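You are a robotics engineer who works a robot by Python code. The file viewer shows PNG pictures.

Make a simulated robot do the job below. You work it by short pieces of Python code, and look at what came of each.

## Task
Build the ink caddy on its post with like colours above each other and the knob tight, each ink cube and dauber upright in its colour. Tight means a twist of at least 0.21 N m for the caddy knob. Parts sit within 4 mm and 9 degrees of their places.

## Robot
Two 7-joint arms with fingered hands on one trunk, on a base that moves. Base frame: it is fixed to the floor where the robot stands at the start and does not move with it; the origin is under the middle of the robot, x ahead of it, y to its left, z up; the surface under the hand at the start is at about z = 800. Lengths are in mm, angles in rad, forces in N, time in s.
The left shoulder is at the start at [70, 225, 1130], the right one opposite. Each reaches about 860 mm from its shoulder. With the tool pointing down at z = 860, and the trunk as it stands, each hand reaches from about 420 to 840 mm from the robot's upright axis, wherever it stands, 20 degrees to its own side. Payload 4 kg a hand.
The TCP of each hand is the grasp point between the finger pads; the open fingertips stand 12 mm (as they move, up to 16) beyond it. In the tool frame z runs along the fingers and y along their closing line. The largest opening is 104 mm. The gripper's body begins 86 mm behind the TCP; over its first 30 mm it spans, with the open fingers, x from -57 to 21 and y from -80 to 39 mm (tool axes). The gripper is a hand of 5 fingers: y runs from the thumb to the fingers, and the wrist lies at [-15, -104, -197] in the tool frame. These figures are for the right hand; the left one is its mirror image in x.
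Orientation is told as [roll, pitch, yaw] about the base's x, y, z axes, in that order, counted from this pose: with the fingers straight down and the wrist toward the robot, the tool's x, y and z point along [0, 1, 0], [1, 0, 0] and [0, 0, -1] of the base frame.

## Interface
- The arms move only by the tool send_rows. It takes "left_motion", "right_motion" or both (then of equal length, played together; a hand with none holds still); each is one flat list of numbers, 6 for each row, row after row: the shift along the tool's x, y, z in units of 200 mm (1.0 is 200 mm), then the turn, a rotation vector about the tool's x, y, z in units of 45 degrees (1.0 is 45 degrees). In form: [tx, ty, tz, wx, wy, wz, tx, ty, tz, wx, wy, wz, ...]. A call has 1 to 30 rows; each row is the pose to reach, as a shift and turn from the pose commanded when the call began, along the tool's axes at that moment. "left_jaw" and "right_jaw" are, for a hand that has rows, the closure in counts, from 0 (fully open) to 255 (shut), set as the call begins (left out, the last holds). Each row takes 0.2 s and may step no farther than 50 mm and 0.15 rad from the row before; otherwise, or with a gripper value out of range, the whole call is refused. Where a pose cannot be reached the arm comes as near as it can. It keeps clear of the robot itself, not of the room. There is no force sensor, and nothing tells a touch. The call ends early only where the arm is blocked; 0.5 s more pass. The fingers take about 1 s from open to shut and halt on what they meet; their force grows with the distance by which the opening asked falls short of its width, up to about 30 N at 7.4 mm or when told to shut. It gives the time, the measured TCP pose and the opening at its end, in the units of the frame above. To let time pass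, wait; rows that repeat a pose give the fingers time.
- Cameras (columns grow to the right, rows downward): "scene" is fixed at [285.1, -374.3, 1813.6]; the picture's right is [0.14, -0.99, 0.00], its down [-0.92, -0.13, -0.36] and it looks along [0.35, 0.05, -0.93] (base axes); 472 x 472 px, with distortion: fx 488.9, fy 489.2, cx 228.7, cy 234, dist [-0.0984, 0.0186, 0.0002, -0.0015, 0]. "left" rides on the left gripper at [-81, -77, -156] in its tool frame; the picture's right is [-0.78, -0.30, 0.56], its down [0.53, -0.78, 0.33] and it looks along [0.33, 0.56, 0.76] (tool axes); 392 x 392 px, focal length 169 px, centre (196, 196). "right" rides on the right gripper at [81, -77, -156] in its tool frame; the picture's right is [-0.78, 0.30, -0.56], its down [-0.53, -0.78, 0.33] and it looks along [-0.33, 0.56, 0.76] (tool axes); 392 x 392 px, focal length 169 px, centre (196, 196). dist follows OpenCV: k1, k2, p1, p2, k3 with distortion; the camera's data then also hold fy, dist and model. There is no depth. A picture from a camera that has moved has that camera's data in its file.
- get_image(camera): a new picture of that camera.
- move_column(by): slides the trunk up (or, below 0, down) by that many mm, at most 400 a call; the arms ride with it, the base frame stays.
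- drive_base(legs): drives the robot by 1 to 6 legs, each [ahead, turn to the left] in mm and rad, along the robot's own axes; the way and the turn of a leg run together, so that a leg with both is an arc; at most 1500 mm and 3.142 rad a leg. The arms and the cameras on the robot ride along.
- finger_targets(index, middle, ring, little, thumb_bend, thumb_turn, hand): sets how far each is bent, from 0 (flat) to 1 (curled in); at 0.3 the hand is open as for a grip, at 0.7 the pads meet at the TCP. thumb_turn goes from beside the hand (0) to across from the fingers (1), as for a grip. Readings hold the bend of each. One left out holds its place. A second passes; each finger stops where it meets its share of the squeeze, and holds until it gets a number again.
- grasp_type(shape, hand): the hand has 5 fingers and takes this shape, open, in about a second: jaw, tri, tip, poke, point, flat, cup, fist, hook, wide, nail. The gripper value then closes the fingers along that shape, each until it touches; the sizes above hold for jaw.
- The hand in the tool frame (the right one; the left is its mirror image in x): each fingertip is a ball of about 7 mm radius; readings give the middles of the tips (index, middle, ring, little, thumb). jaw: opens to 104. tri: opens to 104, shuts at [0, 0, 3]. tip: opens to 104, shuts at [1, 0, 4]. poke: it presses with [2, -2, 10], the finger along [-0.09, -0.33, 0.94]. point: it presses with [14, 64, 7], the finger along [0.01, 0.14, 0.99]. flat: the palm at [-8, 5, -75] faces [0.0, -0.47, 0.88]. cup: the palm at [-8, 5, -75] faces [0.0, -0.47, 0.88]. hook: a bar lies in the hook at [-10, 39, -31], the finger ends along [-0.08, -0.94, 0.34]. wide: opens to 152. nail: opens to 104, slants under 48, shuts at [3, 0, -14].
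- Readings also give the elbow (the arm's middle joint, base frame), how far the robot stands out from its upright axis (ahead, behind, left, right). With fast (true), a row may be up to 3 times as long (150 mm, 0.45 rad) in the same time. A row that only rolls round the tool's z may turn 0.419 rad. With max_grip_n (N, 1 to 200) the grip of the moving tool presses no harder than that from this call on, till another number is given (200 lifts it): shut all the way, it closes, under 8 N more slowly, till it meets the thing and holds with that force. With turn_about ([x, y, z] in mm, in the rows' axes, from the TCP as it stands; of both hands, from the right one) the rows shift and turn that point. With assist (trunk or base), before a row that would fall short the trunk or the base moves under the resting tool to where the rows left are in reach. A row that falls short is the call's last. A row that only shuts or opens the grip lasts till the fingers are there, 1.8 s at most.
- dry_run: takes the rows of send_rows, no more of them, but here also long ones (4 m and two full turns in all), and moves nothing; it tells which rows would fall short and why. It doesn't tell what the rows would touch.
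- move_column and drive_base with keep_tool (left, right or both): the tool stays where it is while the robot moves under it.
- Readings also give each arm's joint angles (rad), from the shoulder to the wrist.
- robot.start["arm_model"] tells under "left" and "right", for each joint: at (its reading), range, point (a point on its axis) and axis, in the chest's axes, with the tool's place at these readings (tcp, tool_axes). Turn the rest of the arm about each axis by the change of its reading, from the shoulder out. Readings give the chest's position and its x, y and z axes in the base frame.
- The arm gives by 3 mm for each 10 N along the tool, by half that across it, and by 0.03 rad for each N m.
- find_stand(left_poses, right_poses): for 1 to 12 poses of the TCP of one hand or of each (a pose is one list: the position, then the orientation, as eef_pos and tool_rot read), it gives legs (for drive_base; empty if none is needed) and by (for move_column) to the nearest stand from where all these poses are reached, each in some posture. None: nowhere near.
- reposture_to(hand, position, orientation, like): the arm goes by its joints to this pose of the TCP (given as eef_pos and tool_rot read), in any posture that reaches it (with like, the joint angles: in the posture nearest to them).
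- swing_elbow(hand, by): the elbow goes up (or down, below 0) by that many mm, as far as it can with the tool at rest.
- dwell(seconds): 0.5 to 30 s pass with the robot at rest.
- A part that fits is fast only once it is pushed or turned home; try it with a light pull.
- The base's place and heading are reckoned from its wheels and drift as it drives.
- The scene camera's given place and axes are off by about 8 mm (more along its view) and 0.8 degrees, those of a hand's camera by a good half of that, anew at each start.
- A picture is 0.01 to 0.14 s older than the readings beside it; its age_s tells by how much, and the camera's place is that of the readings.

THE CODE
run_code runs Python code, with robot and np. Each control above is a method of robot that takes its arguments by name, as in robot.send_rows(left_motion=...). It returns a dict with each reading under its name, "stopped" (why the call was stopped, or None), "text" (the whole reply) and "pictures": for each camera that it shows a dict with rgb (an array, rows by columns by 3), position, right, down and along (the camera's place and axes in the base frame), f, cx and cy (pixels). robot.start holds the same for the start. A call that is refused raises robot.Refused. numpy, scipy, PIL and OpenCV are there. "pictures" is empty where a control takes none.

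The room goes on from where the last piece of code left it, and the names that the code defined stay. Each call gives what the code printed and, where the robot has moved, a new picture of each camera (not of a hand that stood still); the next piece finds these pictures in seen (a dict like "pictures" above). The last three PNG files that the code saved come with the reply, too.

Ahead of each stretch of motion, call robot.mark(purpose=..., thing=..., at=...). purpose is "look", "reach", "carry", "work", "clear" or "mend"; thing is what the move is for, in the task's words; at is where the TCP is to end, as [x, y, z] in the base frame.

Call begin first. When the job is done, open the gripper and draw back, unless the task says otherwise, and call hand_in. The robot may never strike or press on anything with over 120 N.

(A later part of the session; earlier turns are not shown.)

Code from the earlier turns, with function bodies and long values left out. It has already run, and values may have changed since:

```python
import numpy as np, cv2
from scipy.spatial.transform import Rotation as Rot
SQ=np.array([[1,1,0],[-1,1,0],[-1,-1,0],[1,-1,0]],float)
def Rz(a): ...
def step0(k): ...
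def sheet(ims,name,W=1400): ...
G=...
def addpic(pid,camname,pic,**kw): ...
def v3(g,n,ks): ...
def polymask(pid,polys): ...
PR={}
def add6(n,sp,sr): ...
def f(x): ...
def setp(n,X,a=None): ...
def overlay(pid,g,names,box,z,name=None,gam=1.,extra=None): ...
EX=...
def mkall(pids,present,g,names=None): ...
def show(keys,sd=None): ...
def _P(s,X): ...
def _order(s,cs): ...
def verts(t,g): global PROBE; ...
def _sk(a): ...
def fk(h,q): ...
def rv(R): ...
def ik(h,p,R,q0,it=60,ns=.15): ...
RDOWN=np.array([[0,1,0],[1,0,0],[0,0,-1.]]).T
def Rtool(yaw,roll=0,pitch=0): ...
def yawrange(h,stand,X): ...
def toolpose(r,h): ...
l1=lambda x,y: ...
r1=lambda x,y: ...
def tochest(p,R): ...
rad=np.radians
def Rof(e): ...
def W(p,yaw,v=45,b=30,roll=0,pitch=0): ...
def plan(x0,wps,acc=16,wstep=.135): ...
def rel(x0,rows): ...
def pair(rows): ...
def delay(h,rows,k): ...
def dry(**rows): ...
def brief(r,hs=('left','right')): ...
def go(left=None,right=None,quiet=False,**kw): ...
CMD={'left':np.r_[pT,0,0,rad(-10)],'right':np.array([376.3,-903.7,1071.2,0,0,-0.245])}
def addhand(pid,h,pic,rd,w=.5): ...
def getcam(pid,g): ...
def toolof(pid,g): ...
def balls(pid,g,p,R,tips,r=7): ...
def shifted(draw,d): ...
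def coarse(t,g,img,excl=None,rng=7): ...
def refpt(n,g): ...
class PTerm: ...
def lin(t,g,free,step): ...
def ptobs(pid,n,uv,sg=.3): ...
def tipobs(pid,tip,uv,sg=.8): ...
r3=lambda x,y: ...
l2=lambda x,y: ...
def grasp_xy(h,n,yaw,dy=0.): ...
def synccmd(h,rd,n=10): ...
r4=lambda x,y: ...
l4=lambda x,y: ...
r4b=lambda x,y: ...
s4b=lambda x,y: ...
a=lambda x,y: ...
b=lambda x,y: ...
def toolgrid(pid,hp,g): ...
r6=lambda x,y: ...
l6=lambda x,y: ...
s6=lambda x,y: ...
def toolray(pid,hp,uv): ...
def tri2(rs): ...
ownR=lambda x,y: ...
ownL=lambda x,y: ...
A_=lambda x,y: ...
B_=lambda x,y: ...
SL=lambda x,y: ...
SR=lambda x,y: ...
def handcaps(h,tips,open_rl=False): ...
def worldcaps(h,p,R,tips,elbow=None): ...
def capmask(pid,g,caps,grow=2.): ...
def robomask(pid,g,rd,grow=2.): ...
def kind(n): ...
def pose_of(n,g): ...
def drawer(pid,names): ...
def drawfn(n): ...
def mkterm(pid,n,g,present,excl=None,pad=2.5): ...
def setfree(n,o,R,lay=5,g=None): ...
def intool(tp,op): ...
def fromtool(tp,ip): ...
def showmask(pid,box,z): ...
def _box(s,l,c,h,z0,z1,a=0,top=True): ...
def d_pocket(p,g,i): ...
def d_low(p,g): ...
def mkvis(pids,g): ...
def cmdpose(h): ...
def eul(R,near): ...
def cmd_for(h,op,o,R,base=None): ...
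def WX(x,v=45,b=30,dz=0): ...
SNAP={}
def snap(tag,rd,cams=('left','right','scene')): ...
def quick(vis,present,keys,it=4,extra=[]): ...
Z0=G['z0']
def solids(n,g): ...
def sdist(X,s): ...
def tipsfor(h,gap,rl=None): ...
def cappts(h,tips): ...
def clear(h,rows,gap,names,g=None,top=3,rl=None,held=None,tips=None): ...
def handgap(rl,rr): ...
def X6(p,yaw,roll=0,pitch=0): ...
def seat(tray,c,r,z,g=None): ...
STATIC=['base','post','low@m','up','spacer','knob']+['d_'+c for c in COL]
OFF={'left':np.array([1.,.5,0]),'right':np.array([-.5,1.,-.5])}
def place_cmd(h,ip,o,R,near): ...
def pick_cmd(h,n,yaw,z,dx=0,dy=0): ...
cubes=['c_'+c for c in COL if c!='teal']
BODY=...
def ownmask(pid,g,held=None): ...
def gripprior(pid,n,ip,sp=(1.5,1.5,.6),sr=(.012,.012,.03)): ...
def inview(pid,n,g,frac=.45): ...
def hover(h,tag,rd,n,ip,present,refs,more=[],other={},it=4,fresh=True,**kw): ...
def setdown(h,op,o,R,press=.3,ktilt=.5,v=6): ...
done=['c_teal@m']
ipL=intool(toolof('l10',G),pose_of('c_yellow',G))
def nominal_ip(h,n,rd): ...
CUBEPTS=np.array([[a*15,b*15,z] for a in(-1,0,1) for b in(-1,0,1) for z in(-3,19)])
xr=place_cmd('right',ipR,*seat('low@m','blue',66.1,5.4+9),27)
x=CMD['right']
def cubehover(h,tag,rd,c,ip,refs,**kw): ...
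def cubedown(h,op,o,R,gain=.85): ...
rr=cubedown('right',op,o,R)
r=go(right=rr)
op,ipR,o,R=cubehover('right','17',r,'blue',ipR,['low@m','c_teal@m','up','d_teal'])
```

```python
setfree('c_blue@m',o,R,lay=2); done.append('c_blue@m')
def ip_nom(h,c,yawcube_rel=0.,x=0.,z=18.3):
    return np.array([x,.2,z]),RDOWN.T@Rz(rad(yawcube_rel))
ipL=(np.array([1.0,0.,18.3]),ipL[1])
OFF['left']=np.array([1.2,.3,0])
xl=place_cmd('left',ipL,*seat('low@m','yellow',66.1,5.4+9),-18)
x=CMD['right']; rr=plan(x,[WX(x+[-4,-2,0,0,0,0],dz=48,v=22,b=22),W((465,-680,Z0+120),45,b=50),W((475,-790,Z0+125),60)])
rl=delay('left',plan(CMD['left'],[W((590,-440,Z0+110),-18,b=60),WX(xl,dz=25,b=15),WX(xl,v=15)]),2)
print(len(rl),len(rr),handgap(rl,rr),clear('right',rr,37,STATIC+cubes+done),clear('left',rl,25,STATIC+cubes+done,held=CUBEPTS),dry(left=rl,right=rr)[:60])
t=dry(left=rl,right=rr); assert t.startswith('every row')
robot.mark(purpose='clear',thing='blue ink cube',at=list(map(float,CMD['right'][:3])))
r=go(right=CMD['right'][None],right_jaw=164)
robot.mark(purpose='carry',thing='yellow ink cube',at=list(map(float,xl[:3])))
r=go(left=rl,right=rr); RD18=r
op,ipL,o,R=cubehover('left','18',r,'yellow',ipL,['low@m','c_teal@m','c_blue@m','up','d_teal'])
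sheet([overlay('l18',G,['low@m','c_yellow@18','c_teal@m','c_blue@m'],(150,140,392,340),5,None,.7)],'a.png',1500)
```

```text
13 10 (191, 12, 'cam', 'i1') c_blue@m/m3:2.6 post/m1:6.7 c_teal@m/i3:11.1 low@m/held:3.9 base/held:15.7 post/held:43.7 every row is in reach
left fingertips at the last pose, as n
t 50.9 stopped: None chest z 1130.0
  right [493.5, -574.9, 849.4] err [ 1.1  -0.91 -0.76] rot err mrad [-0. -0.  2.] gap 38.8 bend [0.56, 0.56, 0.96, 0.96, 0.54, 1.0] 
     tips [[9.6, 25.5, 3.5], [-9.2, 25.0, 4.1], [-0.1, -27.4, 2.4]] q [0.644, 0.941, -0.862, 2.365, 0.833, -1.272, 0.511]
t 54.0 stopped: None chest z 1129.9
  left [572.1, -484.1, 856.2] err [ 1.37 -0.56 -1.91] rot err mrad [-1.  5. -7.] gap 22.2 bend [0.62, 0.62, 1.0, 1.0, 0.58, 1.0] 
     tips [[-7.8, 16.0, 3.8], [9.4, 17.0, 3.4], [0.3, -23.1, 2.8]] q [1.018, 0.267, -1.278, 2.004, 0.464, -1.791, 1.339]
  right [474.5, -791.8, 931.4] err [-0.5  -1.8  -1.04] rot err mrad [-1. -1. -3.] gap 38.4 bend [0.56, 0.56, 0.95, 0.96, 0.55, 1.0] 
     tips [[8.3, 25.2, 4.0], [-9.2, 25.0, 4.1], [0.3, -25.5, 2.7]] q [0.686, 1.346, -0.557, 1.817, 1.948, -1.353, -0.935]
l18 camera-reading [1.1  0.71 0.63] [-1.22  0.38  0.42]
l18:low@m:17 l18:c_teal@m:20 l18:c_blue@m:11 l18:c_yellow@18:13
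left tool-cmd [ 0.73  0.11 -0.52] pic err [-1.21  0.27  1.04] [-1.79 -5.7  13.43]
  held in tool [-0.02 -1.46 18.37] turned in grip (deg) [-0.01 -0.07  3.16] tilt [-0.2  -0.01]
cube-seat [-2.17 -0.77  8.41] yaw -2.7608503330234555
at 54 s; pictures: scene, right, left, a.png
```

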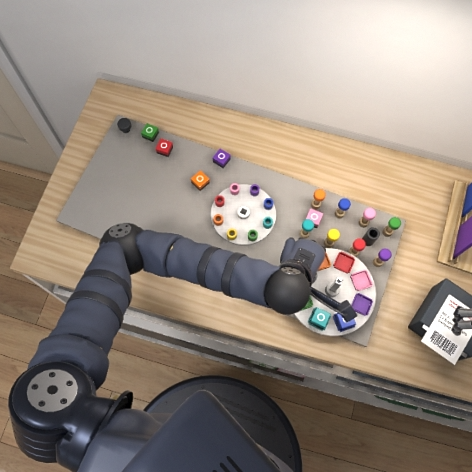

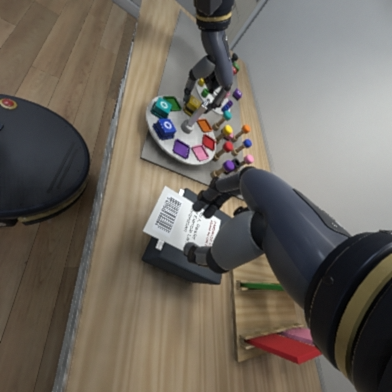

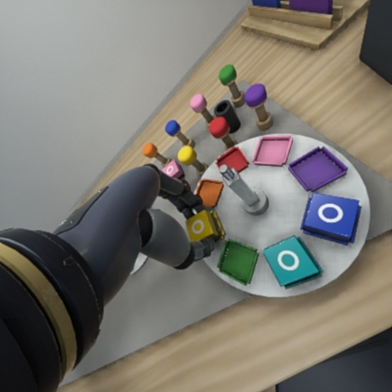

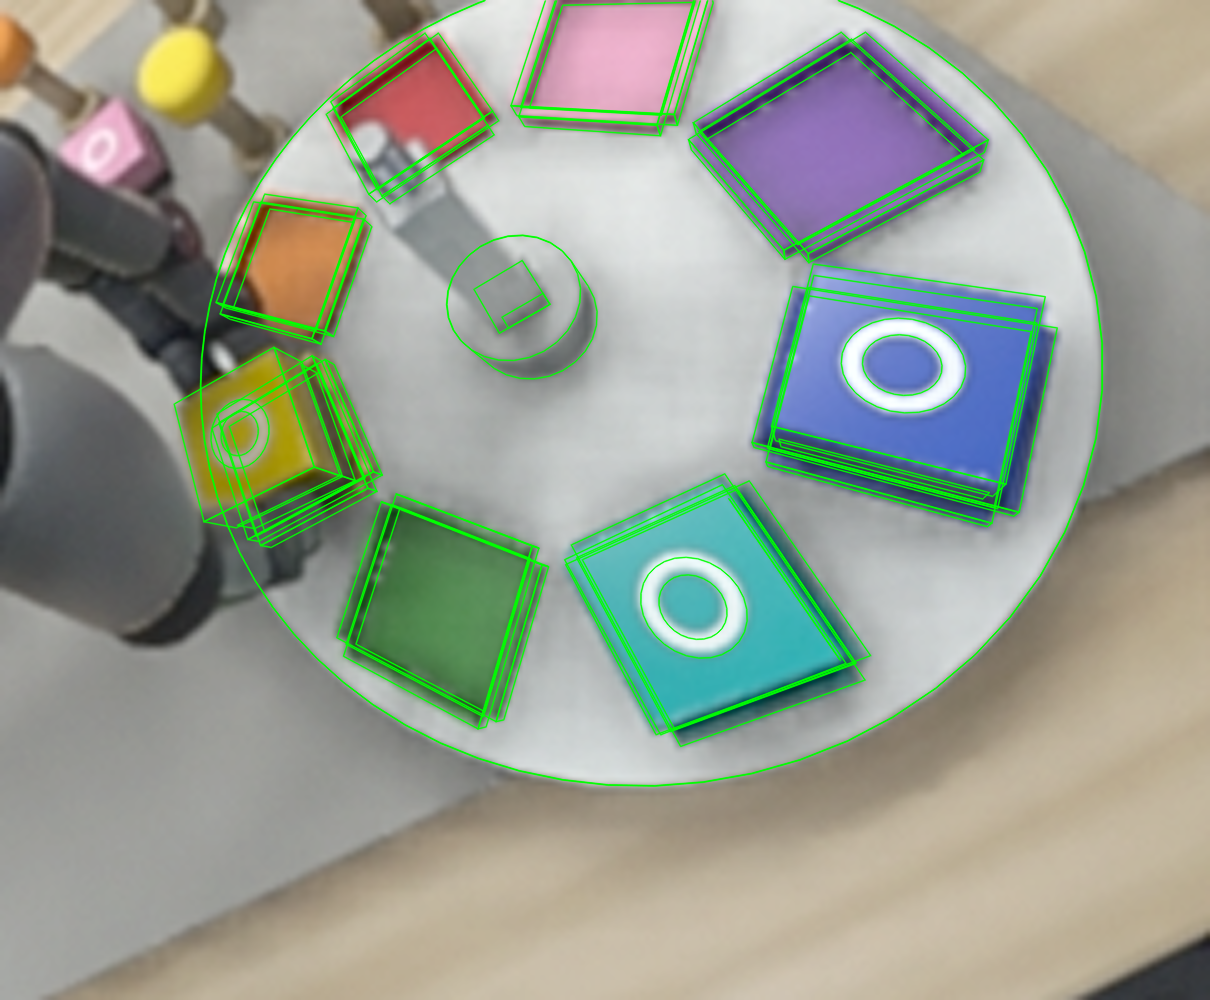

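```python
rl=cubedown('left',op,o,R)
r=go(left=rl); RD19=r
DREF=['d_green','d_purple','d_pink','d_red','d_yellow','d_blue','d_teal','d_orange','spacer','up']
PR['low@m.x']=(552.4,.6); PR['low@m.y']=(-545.5,.6); PR['low@m.a']=(rad(-17.8),rad(1))
TRAYK=['low@m.x','low@m.y','low@m.a']
op,ipL,o,R=cubehover('left','19',r,'yellow',ipL,['low@m']+DREF,more=TRAYK)
```

```text
correction [ 1.87  0.63 -8.41] [0.19 0.07 2.76]
t 55.0 stopped: None chest z 1129.9
  left [572.1, -482.4, 849.4] err [-0.5   0.51 -0.29] rot err mrad [-0. -5. -4.] gap 22.2 bend [0.62, 0.62, 1.0, 1.0, 0.58, 1.0] 
     tips [[-9.0, 16.3, 5.4], [7.8, 18.2, 4.1], [0.3, -23.1, 2.8]] q [1.002, 0.255, -1.29, 1.995, 0.428, -1.817, 1.381]
l19 camera-reading [2.01 1.31 0.25] [-0.56 -0.44  1.31]
l19:low@m:16 l19:d_green:10 l19:d_purple:9 l19:d_pink:10 l19:d_red:16 l19:d_yellow:14 l19:d_blue:10 l19:d_orange:11 l19:spacer:9 l19:c_yellow@19:10
left tool-cmd [0.07 0.6  0.77] pic err [-0.44 -0.56  0.94] [-2.85  1.28 -0.53]
low@m.x 551.78±0.02, low@m.y -545.00±0.03, low@m.a -17.33±0.02
  held in tool [-0.1  -1.73 17.89] turned in grip (deg) [ 0.05 -0.01 -0.76] tilt [-0.16 -0.14]
cube-seat [-0.51 -0.16  1.77] yaw 0.09272489411544882
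at 55 s; pictures: scene, left
```

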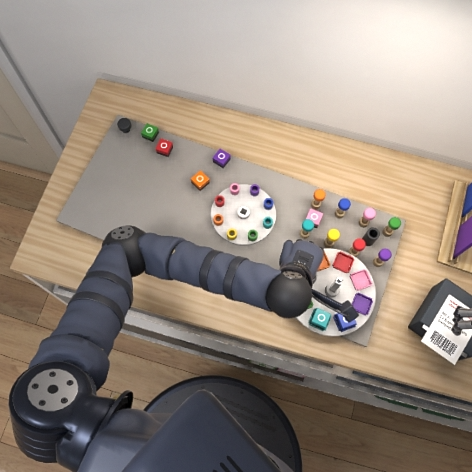

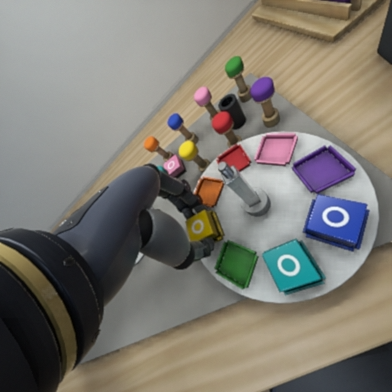

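```python
G['low@m.z']=825.7
def check(**rows):
    t=dry(**rows); assert t.startswith('every row'),t
def release(h,thing,jaw):
    robot.mark(purpose='clear',thing=thing,at=list(map(float,CMD[h][:3])))
    r=go(**{h:CMD[h][None],h+'_jaw':jaw},quiet=True); print('opened',r[h+'_finger_gap']); return r
def fetch_rows(c,yaw,dx=0,dy=0):
    OFF['left']=np.array([-.3,-.3,0]); xl=pick_cmd('left','c_'+c,yaw,18.5,dx,dy); x=CMD['left']
    return xl
def grip(h,thing):
    r=go(**{h:CMD[h][None],h+'_jaw':255},quiet=True); print('closed',r[h+'_finger_gap'],[r[h+'_fingertips'][i] for i in(0,1,4)]); return r
setfree('c_yellow@m',o,R,lay=2); done.append('c_yellow@m'); cubes.remove('c_orange')
xl=fetch_rows('orange',np.degrees(G['c_orange.a'])); x=CMD['left']
rl=plan(x,[WX(x,dz=50,v=25,b=25),W((660,-350,Z0+85),-28,b=80),WX(xl,dz=50,b=25),WX(xl,v=18)])
print(len(rl),clear('left',rl,42,STATIC+cubes+done+['c_orange'],top=5)); check(left=rl)
release('left','yellow ink cube',152)
robot.mark(purpose='reach',thing='orange ink cube',at=list(map(float,xl[:3])))
r=go(left=rl); RD20=r
hover('left','20',r,None,None,STATIC+cubes+done+['c_orange'],['c_orange','c_purple','up'],more=[])
ipL=intool(toolof('l20',G),pose_of('c_orange',G)); print('cube in tool',ipL[0])
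```

```text
13 c_yellow@m/t3:4.6 c_orange/t3:4.8 low@m/i3:11.0 c_purple/m2:12.4 base/i3:23.4
opened 42.4
t 59.6 stopped: None chest z 1130.0
  left [765.3, -237.9, 826.0] err [-1.66 -1.86  0.06] rot err mrad [-1.  5. -2.] gap 42.4 bend [0.54, 0.54, 0.95, 0.96, 0.54, 1.0] 
     tips [[-9.0, 27.5, 4.0], [9.2, 27.9, 4.2], [0.0, -28.8, 3.0]] q [0.908, 0.939, -0.986, 1.691, 1.061, -1.009, 0.244]
l20 camera-reading [ 0.56  0.91 -0.04] [-1.6   0.48 -0.31]
l20:c_orange:9 l20:up:13
left tool-cmd [-1.6  -1.02 -0.24] pic err [-0.24  0.32 -0.3 ] [-4.99 -3.31 -2.88]
cube in tool [ 0.93 -0.24 18.25]
at 60 s; pictures: scene, left
```

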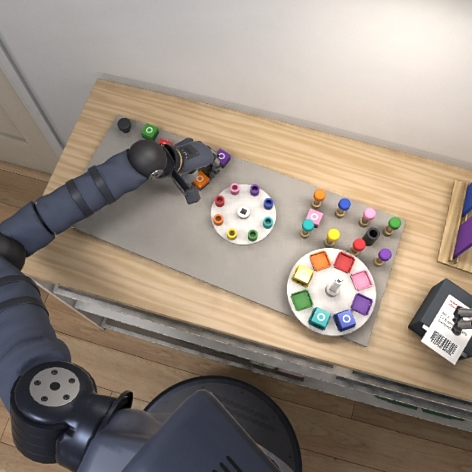

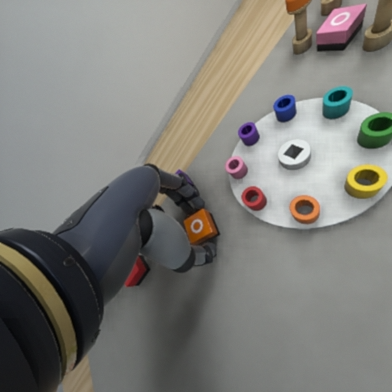

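```python
snap('20s',RD20,['scene','right'])
sheet([overlay('s20s',G,[],(280,240,390,345),6,None,1.5),overlay('s20s',G,done,(280,240,390,345),6,None,1.5),overlay('r20s',G,[],(140,75,230,170),7,None,.8),overlay('r20s',G,done,(140,75,230,170),7,None,.8)],'a.png')
```

```text
r20s camera-reading [-0.58  0.92 -2.55] [0.81 0.23 0.2 ]
at 60 s; pictures: a.png
```

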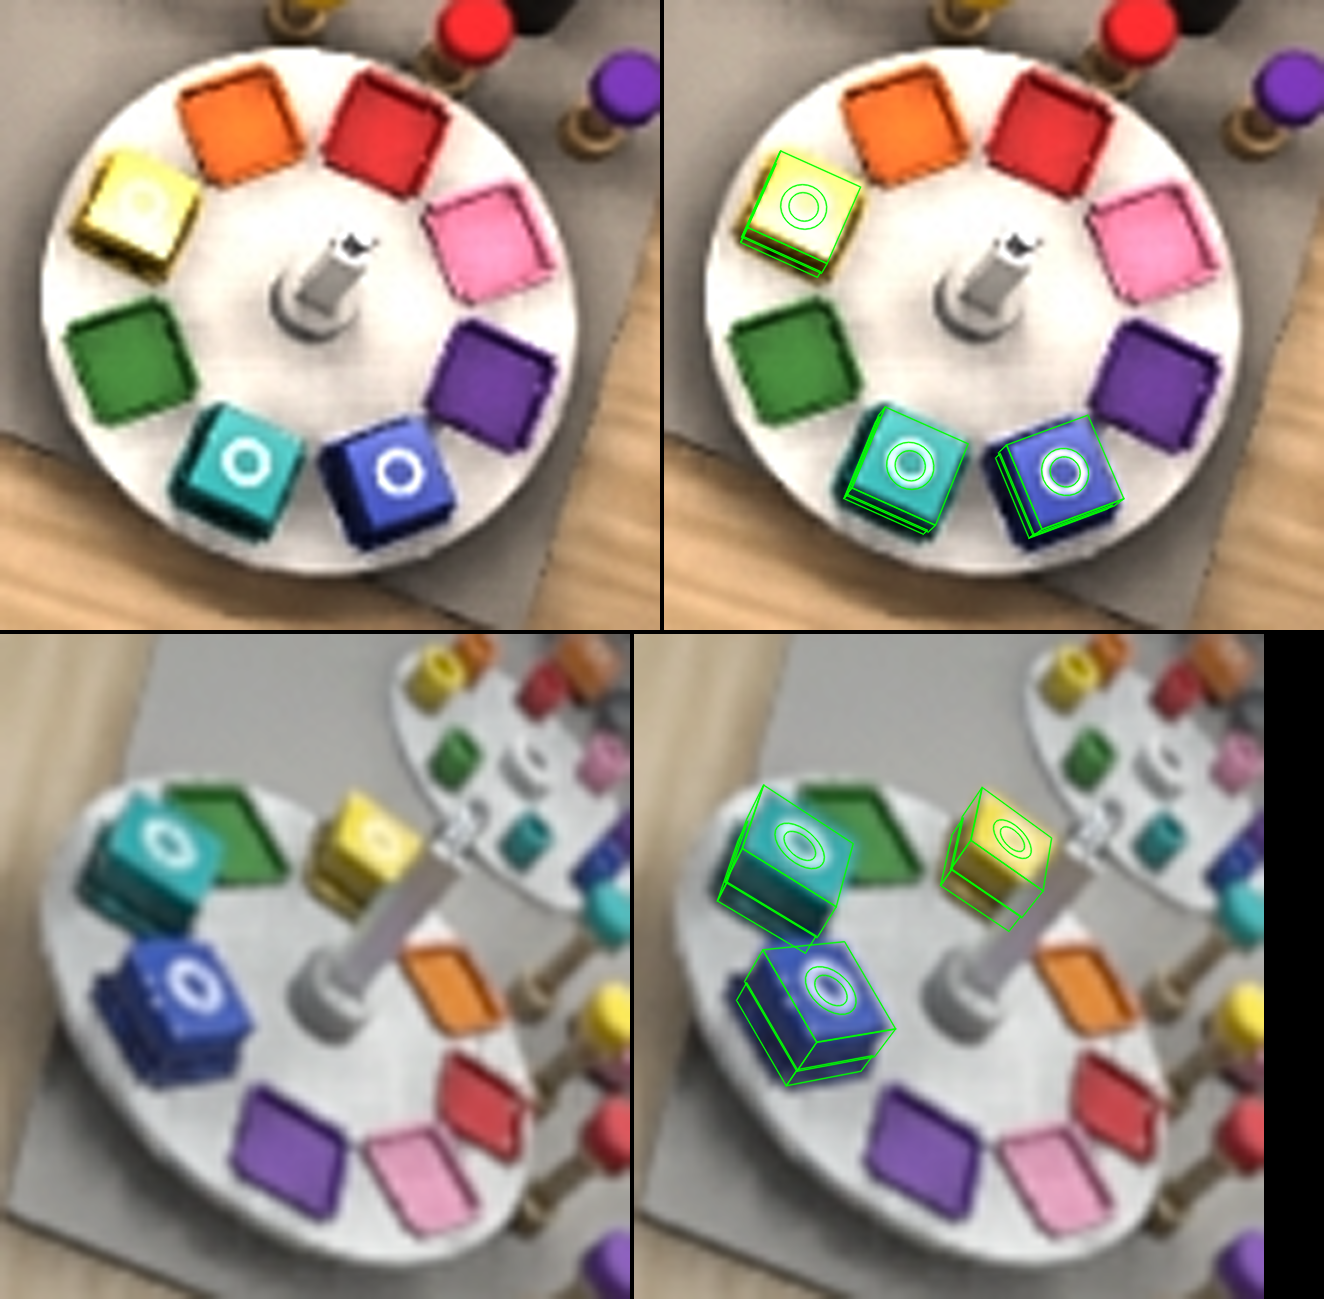

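```python
G['c_yellow@m.x']+=1.0; G['c_yellow@m.y']-=.4
def carry_cube(h,c,ip,yaw,vias,tag,lift=55):
    xl=place_cmd(h,ip,*seat('low@m',c,66.1,5.6+9),yaw); x=CMD[h]
    rows=plan(x,[WX(x,dz=lift,v=22,b=28)]+vias+[WX(xl,dz=38,b=20),WX(xl,v=15)])
    print(len(rows),clear(h,rows[2:],25,STATIC+cubes+done,held=CUBEPTS,top=5),handgap(rows,CMD['right']) if h=='left' else handgap(CMD['left'],rows)); check(**{h:rows})
    return rows
ipL=(np.array([ipL[0][0],-.8,18.2]),ipL[1]); OFF['left']=np.array([.6,.3,0])
rl=carry_cube('left','orange',ipL,-63,[W((645,-400,Z0+105),-55,b=70)],'21')
xs_=place_cmd('left',ipL,*seat('low@m','orange',66.1,5.4),-63); xs_[:3]+=OFF['left']; print(clear('left',xs_,36.3,STATIC+cubes+done,top=4))
```

```text
13 low@m/held:4.0 c_yellow@m/t3:8.3 d_yellow/m2:9.6 base/held:16.1 d_teal/held:26.7 (213, 10, 'i1', 'm1')
c_yellow@m/t3:1.7 low@m/i3:4.0 d_yellow/m2:7.2 base/i3:15.5
at 60 s; pictures: scene
```

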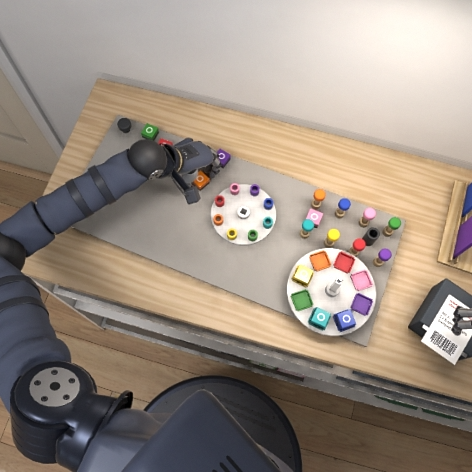

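```python
robot.mark(purpose='carry',thing='orange ink cube',at=list(map(float,rl[-1][:3])))
grip('left','orange')
r=go(left=rl); RD21=r
op,ipL,o,R=cubehover('left','21',r,'orange',ipL,['low@m']+DREF,more=TRAYK)
d=op[0]-o; assert np.abs(d[:2]).max()<5 and 5<d[2]<13
r=go(left=cubedown('left',op,o,R)); RD22=r
op,ipL,o,R=cubehover('left','22',r,'orange',ipL,['low@m']+DREF,more=TRAYK)
tp=toolof('l22',G); print(clear('left',np.r_[tp[0],eul(tp[1],0)],36.3,STATIC+cubes+done,top=4))
```

```text
closed 25.5 [[-8.7, 20.6, 4.5], [8.7, 19.3, 4.5], [0.3, -20.4, 3.2]]
t 63.9 stopped: None chest z 1129.5
  left [610.4, -512.3, 857.6] err [ 1.09  3.4  -0.9 ] rot err mrad [ 1. -2. -1.] gap 24.4 bend [0.61, 0.61, 1.0, 1.0, 0.6, 1.0] 
     tips [[-9.7, 19.1, 4.1], [9.4, 19.1, 3.4], [-1.1, -20.9, 3.2]] q [1.066, 0.374, -1.197, 1.806, 0.871, -1.237, 0.449]
l21 camera-reading [-0.02  1.19  1.47] [-0.31 -1.53  1.73]
l21:low@m:16 l21:d_green:9 l21:d_purple:10 l21:d_red:11 l21:spacer:8 l21:up:11 l21:c_orange@21:6
left tool-cmd [1.02 3.82 0.62] pic err [ 0.02 -0.14  0.83] [-2.46  1.89 -2.8 ]
low@m.x 551.69±0.02, low@m.y -545.34±0.03, low@m.a -18.39±0.02
  held in tool [ 0.92  0.55 18.35] turned in grip (deg) [ 0.06 -0.05 -0.65] tilt [-0.2   0.05]
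cube-seat [0.57 3.67 9.67] yaw 1.5520671904921102
  correction [-0.6  -3.12 -9.69] [ 0.14  0.16 -1.55]
t 65.0 stopped: None chest z 1129.6
  left [610.0, -517.8, 851.7] err [1.29 1.03 2.88] rot err mrad [ 0. -2.  1.] gap 24.4 bend [0.61, 0.61, 1.0, 1.0, 0.6, 1.0] 
     tips [[-9.7, 19.1, 4.1], [9.4, 19.1, 3.4], [0.1, -20.9, 3.0]] q [1.061, 0.36, -1.206, 1.78, 0.874, -1.222, 0.417]
l22 camera-reading [0.99 1.61 0.25] [1.88 0.96 0.55]
l22:low@m:16 l22:d_green:9 l22:d_purple:9 l22:spacer:8 l22:c_orange@22:8
left tool-cmd [0.97 1.99 3.52] pic err [-0.85  0.24  0.46] [-2.73  0.43  2.87]
low@m.x 551.73±0.02, low@m.y -545.48±0.03, low@m.a -18.28±0.02
  held in tool [ 2.    0.82 18.14] turned in grip (deg) [-0.01 -0.07 -0.15] tilt [0.   0.07]
cube-seat [ 1.03 -0.97  3.09] yaw 0.4452469289669949
c_yellow@m/t3:3.4 low@m/i3:6.8 d_yellow/m2:8.9 base/i3:18.5
at 65 s; pictures: scene, left
```

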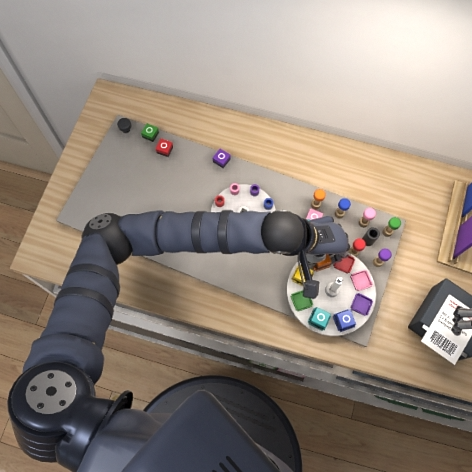

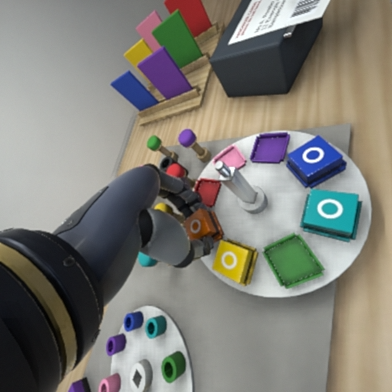

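```python
snap('22s',RD22,['scene','right'])
sheet([overlay('l22',G,[],(175,185,255,285),8,None,.6),overlay('l22',G,['low@m','c_orange@22'],(175,185,255,285),8,None,.6)],'a.png')
sheet([overlay('r22s',G,[],(175,85,255,165),8,None,.6),overlay('r22s',G,['low@m','c_orange@22','d_yellow'],(175,85,255,165),8,None,.6)],'b.png')
sheet([overlay('l21',G,[],(175,185,255,285),8,None,.6),overlay('s22s',G,['c_orange@22'],(285,225,365,300),8,None,.8)],'c.png')
```

```text
r22s camera-reading [-0.52  0.8  -2.51] [ 0.65 -0.12  0.25]
at 65 s; pictures: a.png, b.png, c.png
```

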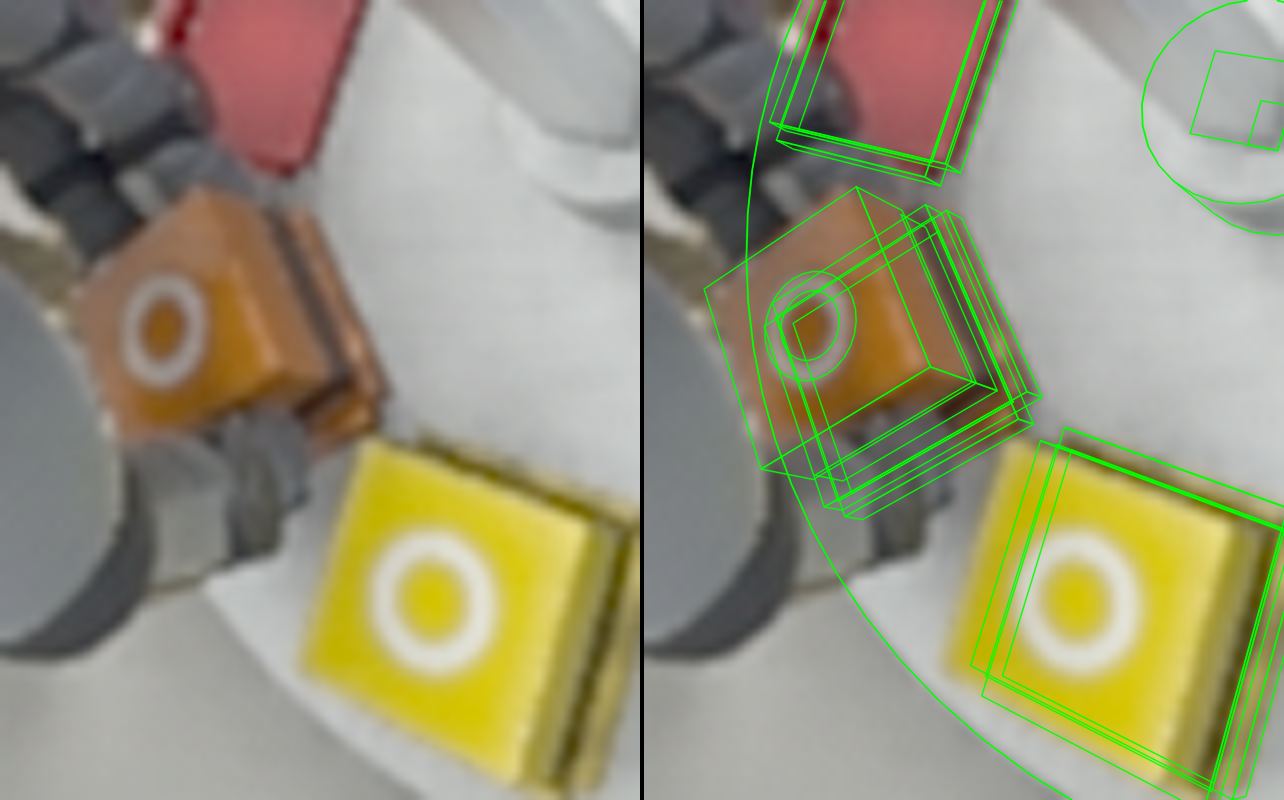

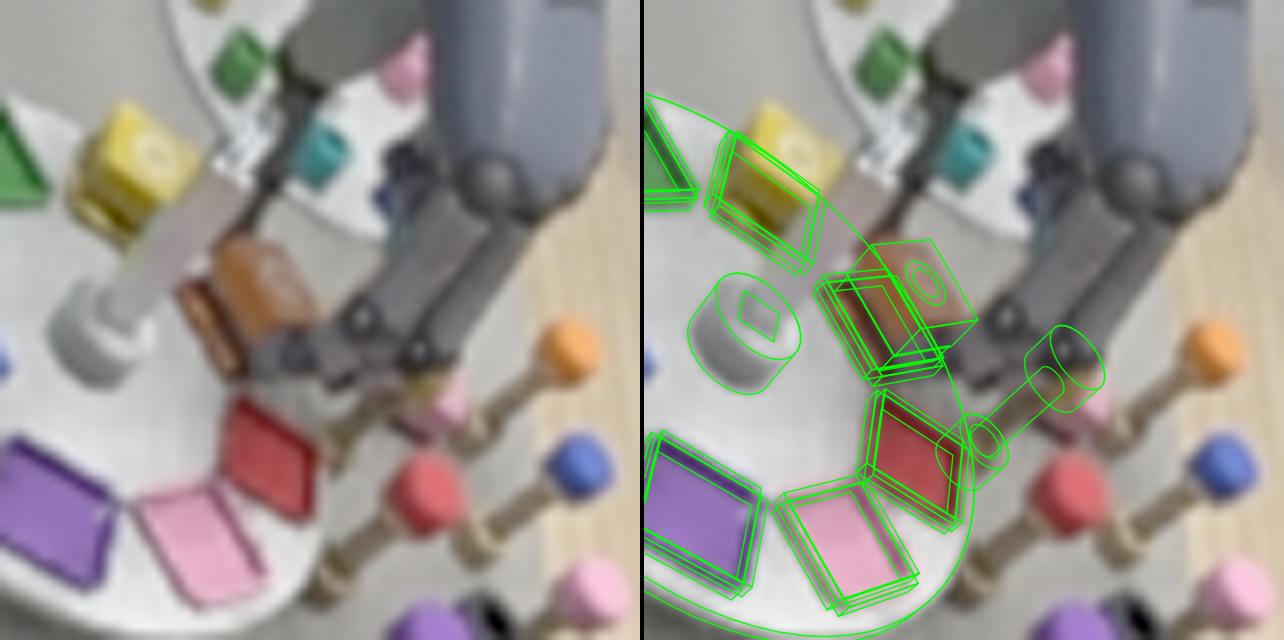

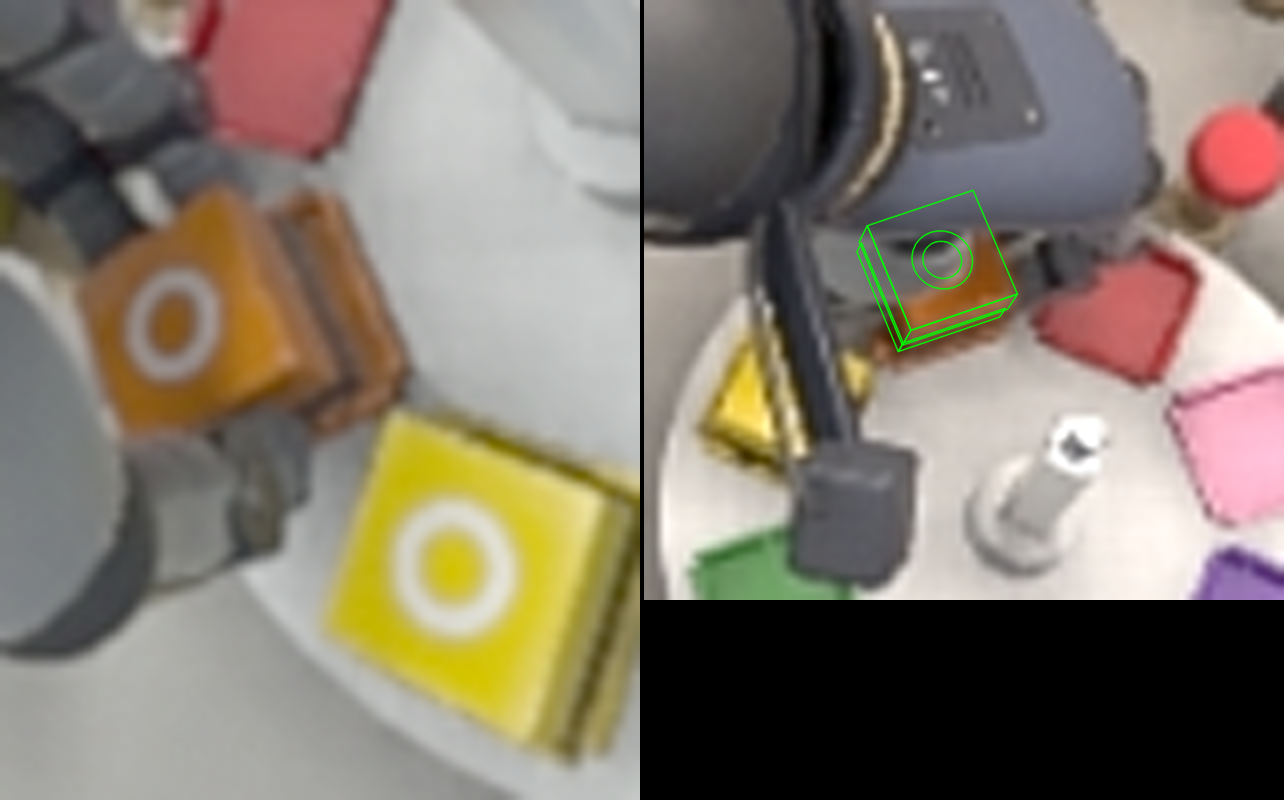

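```python
ipg=(ipL[0],Rot.from_rotvec([0,0,0]).as_matrix()@ipL[1])
op,ip2=hover('left','22',RD22,'c_orange',ipg,STATIC+cubes+done,['low@m']+DREF,more=TRAYK,fresh=False,it=10,sr=(.03,.3,.05),sp=(3,2,2))
o,R=seat('low@m','orange',66.1,5.4)
print('in pocket frame (radial, tangential, up)',(op[0]-o)@R,'tilt',np.degrees(rv(R.T@op[1]@Rz(-np.round(rv(R.T@op[1])[2]/(np.pi/2))*np.pi/2))))
C=np.array([op[0]+op[1]@(q*14.8) for q in SQ]); print((C-o)@R)
sheet([overlay('l22',G,['c_orange@22'],(175,185,255,285),8,None,.6),overlay('r22s',G,['c_orange@22'],(175,85,255,165),8,None,.6)],'a.png')
```

```text
l22:low@m:16 l22:d_green:9 l22:d_purple:9 l22:spacer:8 l22:c_orange@22:6
left tool-cmd [0.65 2.29 3.77] pic err [-1.17  0.55  0.72] [-3.19  0.89  3.1 ]
low@m.x 551.42±0.02, low@m.y -545.28±0.03, low@m.a -18.28±0.02
  held in tool [-1.48  0.49 16.27] turned in grip (deg) [-1.82 -9.27  0.28] tilt [-5.71  7.63]
in pocket frame (radial, tangential, up) [-2.97 -0.88  5.22] tilt [-1.65  9.39  0.17]
[[ 11.71 -15.66   3.23]
 [ 11.56  13.93   2.39]
 [-17.65  13.91   7.22]
 [-17.49 -15.68   8.06]]
at 65 s; pictures: a.png
```

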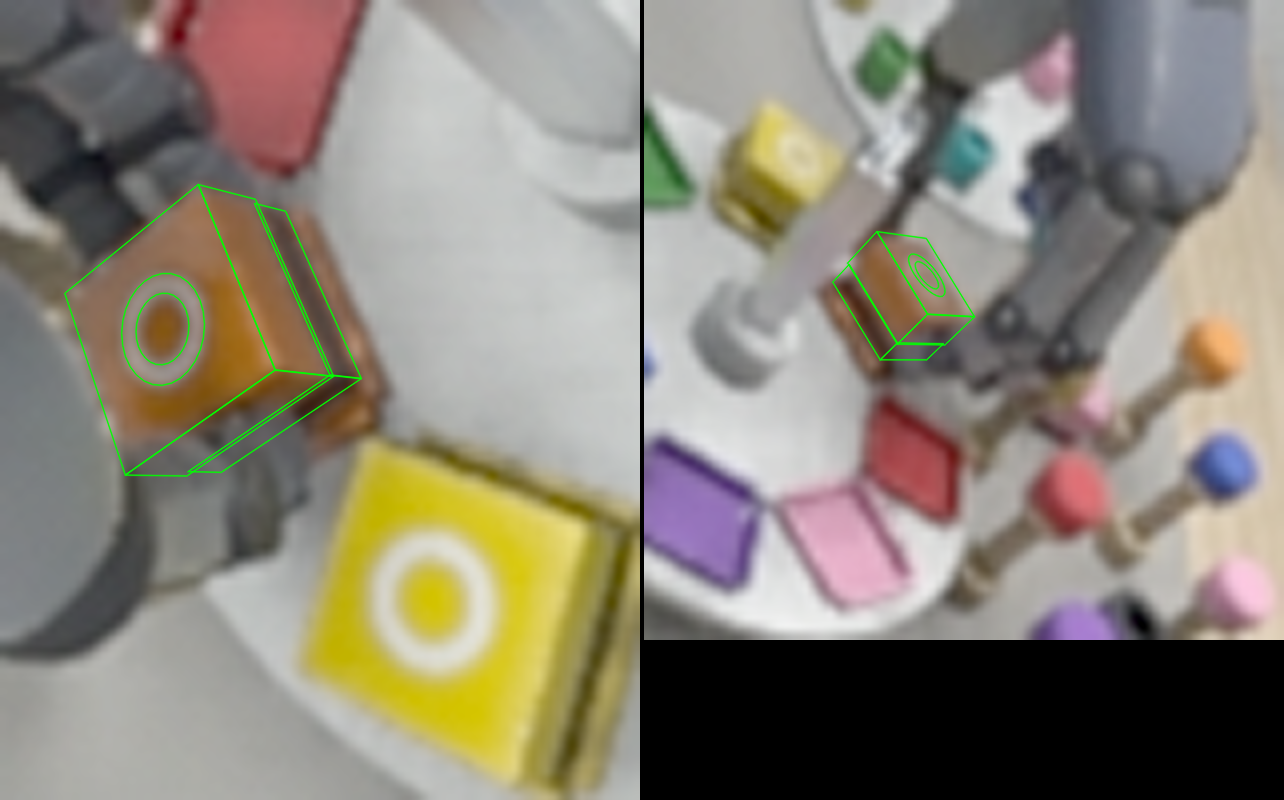

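```python
K=['c_orange@22.'+k for k in('x','y','z','a','tx','ty')]
EX['r22s']=ownmask('r22s',G)
p_,R_=toolof('l22',G); C=worldcaps('left',p_,R_,RD22['left_fingertips'],RD22['left_elbow'])
EX['r22s']=capmask('r22s',G,[c for c in C if c[3][0]!='t'],1.)|polymask('r22s',[BODY])
sd=quick({'l22':['low@m','d_green','d_purple','spacer','c_orange@22'],'r22s':['low@m','c_orange@22','d_red','d_blue','d_orange','c_teal@m','c_blue@m']},STATIC+cubes+done+['c_orange@22'],K+SNAP['22']['ks']+SNAP['22s']['ks']+TRAYK,it=8)
op=pose_of('c_orange@22',G); o,R=seat('low@m','orange',66.1,5.4)
print('in pocket frame (radial, tangential, up)',(op[0]-o)@R,'tilt',np.degrees(rv(R.T@op[1]@Rz(-np.round(rv(R.T@op[1])[2]/(np.pi/2))*np.pi/2))))
C=np.array([op[0]+op[1]@(q*14.8) for q in SQ]); print((C-o)@R); print(intool(toolof('l22',G),op)[0],toolof('l22',G)[0]-CMD['left'][:3])
```

```text
l22:low@m:16 l22:d_green:9 l22:d_purple:9 l22:spacer:8 l22:c_orange@22:6 r22s:low@m:14 r22s:c_orange@22:15 r22s:d_red:20 r22s:d_blue:10 r22s:d_orange:12 r22s:c_teal@m:13 r22s:c_blue@m:13
in pocket frame (radial, tangential, up) [-1.97 -1.62  3.56] tilt [-1.94  8.49  0.59]
[[ 12.86 -16.3    1.86]
 [ 12.48  13.28   0.89]
 [-16.8   13.05   5.26]
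 [-16.42 -16.53   6.24]]
[-0.44  1.25 17.77] [0.64 2.27 3.61]
at 65 s; pictures: none, as the robot has not moved
```

```python
ipL=intool(toolof('l22',G),op)
k=np.round(rv(op[1]@R.T)[2]/(np.pi/2)); Rt=R@Rz(k*np.pi/2)
Rtool_=Rt@ipL[1].T; x=np.r_[o+[0,0,6.5]-Rtool_@ipL[0]-[.7,2.0,.3],eul(Rtool_,CMD['left'][5])]
x0=CMD['left']; print(x-x0,np.degrees(x[3:]))
rl=np.array([x0+[0,0,4.5,0,0,0],x0+(x-x0)*.5+[0,0,3,0,0,0],x])
print(clear('left',rl,25,STATIC+cubes+done,top=5)); check(left=rl)
robot.mark(purpose='mend',thing='orange ink cube caught on its pocket wall',at=list(map(float,x[:3])))
r=go(left=rl); RD23=r
def cubehover(h,tag,rd,c,ip,refs,sr=(.004,.03,.05),**kw):
    op,ip2=hover(h,tag,rd,'c_'+c,ip,STATIC+cubes+done,refs,sr=sr,sp=(2,2,.3),it=6,**kw)
    o,R=seat('low@m',c,66.1,5.4); print('cube-seat',op[0]-o,'radial,tang',((op[0]-o)@R)[:2],'yaw',(np.degrees(rv(op[1]@R.T)[2])+45)%90-45); return op,ip2,o,R
op,ipL,o,R=cubehover('left','23',r,'orange',ipL,['low@m']+DREF,more=TRAYK)
sheet([overlay('l23',G,[],(175,185,255,285),8,None,.6),overlay('l23',G,['low@m','c_orange@23'],(175,185,255,285),8,None,.6)],'a.png')
```

```text
[-1.1   0.9   6.16  0.14  0.03 -0.  ] [  8.23   1.99 -64.36]
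c_yellow@m/t3:6.6 low@m/i3:7.3 d_yellow/m2:11.1 base/i3:19.2 d_red/m1:21.6
t 66.1 stopped: None chest z 1129.5
  left [607.3, -518.3, 855.6] err [-0.31 -0.37  0.62] rot err mrad [0. 1. 0.] gap 23.8 bend [0.61, 0.61, 1.0, 1.0, 0.6, 1.0] 
     tips [[-9.7, 19.1, 4.1], [7.9, 18.1, 3.8], [0.1, -20.9, 3.0]] q [1.107, 0.318, -1.265, 1.815, 0.77, -1.321, 0.456]
l23 camera-reading [0.63 1.48 0.61] [-3.22 -0.59  1.  ]
l23:low@m:16 l23:d_green:10 l23:d_purple:9 l23:spacer:7 l23:up:12 l23:c_orange@23:7
left tool-cmd [-0.29  0.83  1.54] pic err [-0.27  0.37  0.65] [-2.18  2.42 -0.11]
low@m.x 551.87±0.03, low@m.y -545.71±0.02, low@m.a -18.53±0.02
  held in tool [-1.06  0.92 17.54] turned in grip (deg) [-0.02  3.03  1.52] tilt [ 1.29 -2.48]
cube-seat [-2.32 -0.54  7.89] radial,tang [-2.32  0.55] yaw -1.28982772523851
at 66 s; pictures: scene, left, a.png
```

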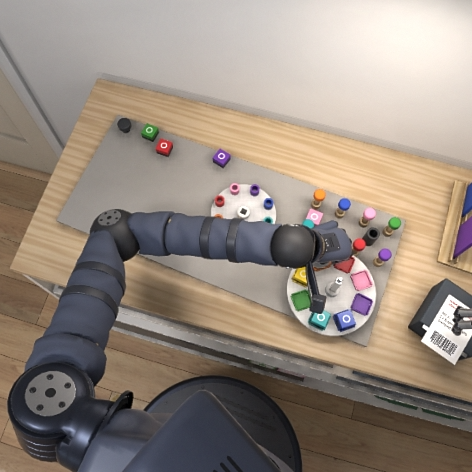

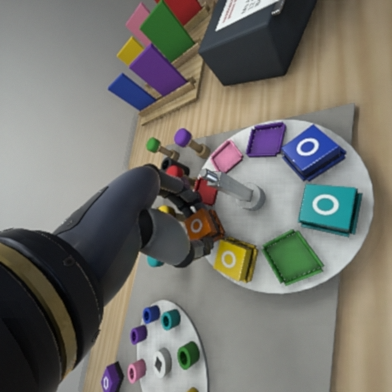

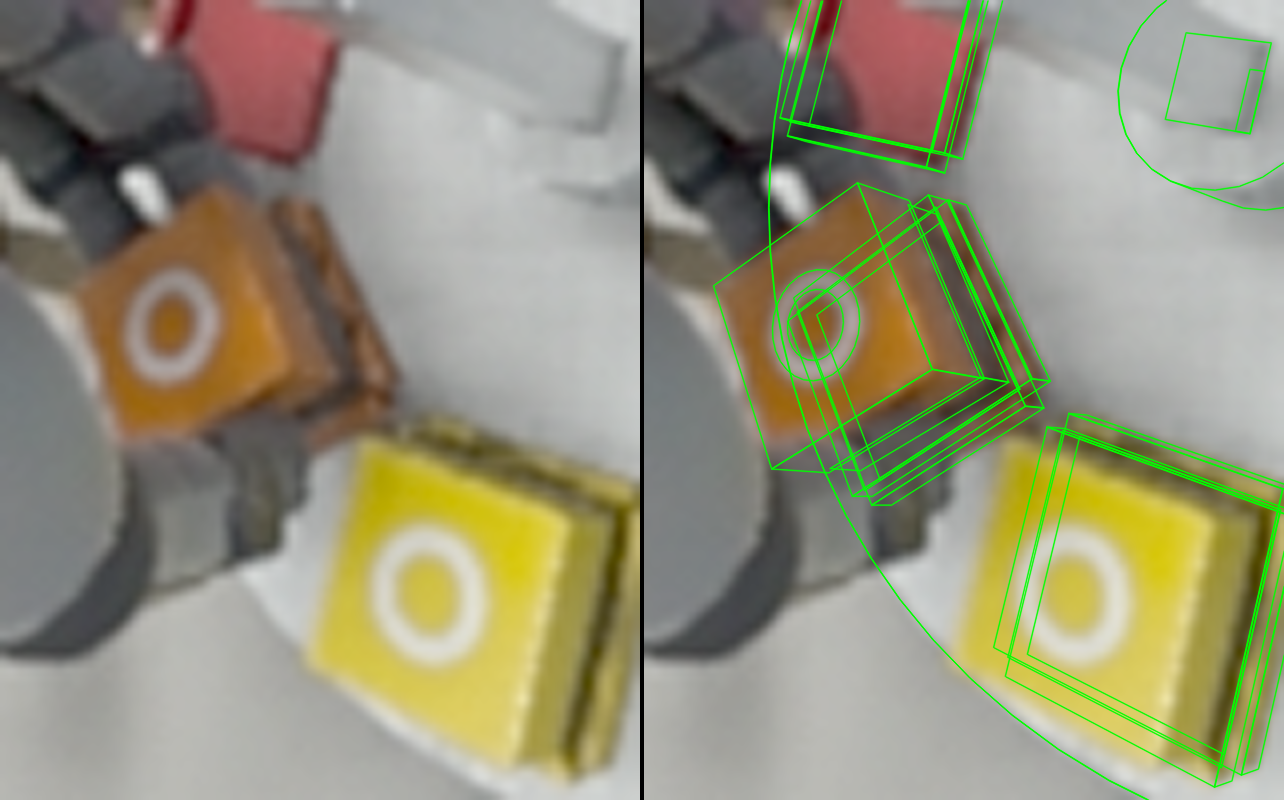

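```python
def cubedown(h,op,o,R,gain=.85,ktilt=.8):
    o2=o.copy(); o2[:2]+=(1-gain)*(op[0]-o)[:2]
    rows=setdown(h,op,o2,R,press=0,ktilt=ktilt); x=rows[-1]; d=CMD[h][2]-x[2]
    return np.array([x+[0,0,z,0,0,0] for z in (min(d,7.5),6,3.2,0)])
r=go(left=cubedown('left',op,o,R)); RD24=r
op,ipL,o,R=cubehover('left','24',r,'orange',ipL,['low@m']+DREF,more=TRAYK)
sheet([overlay('l24',G,[],(175,185,255,285),8,None,.6),overlay('l24',G,['low@m','c_orange@24'],(175,185,255,285),8,None,.6)],'a.png')
```

```text
correction [ 2.54  0.74 -7.84] [-2.23 -0.07  1.23]
t 67.2 stopped: None chest z 1129.7
  left [609.8, -516.2, 849.6] err [-0.35  1.    2.46] rot err mrad [ 0.  2. -5.] gap 23.8 bend [0.61, 0.61, 1.0, 1.0, 0.6, 1.0] 
     tips [[-9.7, 19.1, 4.1], [7.9, 18.1, 3.8], [0.1, -20.9, 3.0]] q [1.089, 0.325, -1.253, 1.796, 0.785, -1.299, 0.456]
l24 camera-reading [ 0.54  0.4  -0.71] [-0.55 -0.83  1.02]
l24:low@m:15 l24:d_green:9 l24:d_purple:9 l24:spacer:7 l24:up:10 l24:c_orange@24:6
left tool-cmd [-0.44  1.12  3.21] pic err [-0.32 -0.07  1.13] [-1.9   0.23 -0.27]
low@m.x 551.99±0.02, low@m.y -545.39±0.02, low@m.a -17.99±0.02
  held in tool [-0.93  0.68 17.48] turned in grip (deg) [ 0.14  0.74 -1.52] tilt [ 0.73 -1.32]
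cube-seat [-0.32 -0.4   1.75] radial,tang [-0.46 -0.21] yaw 0.6413927748686774
at 67 s; pictures: scene, left, a.png
```

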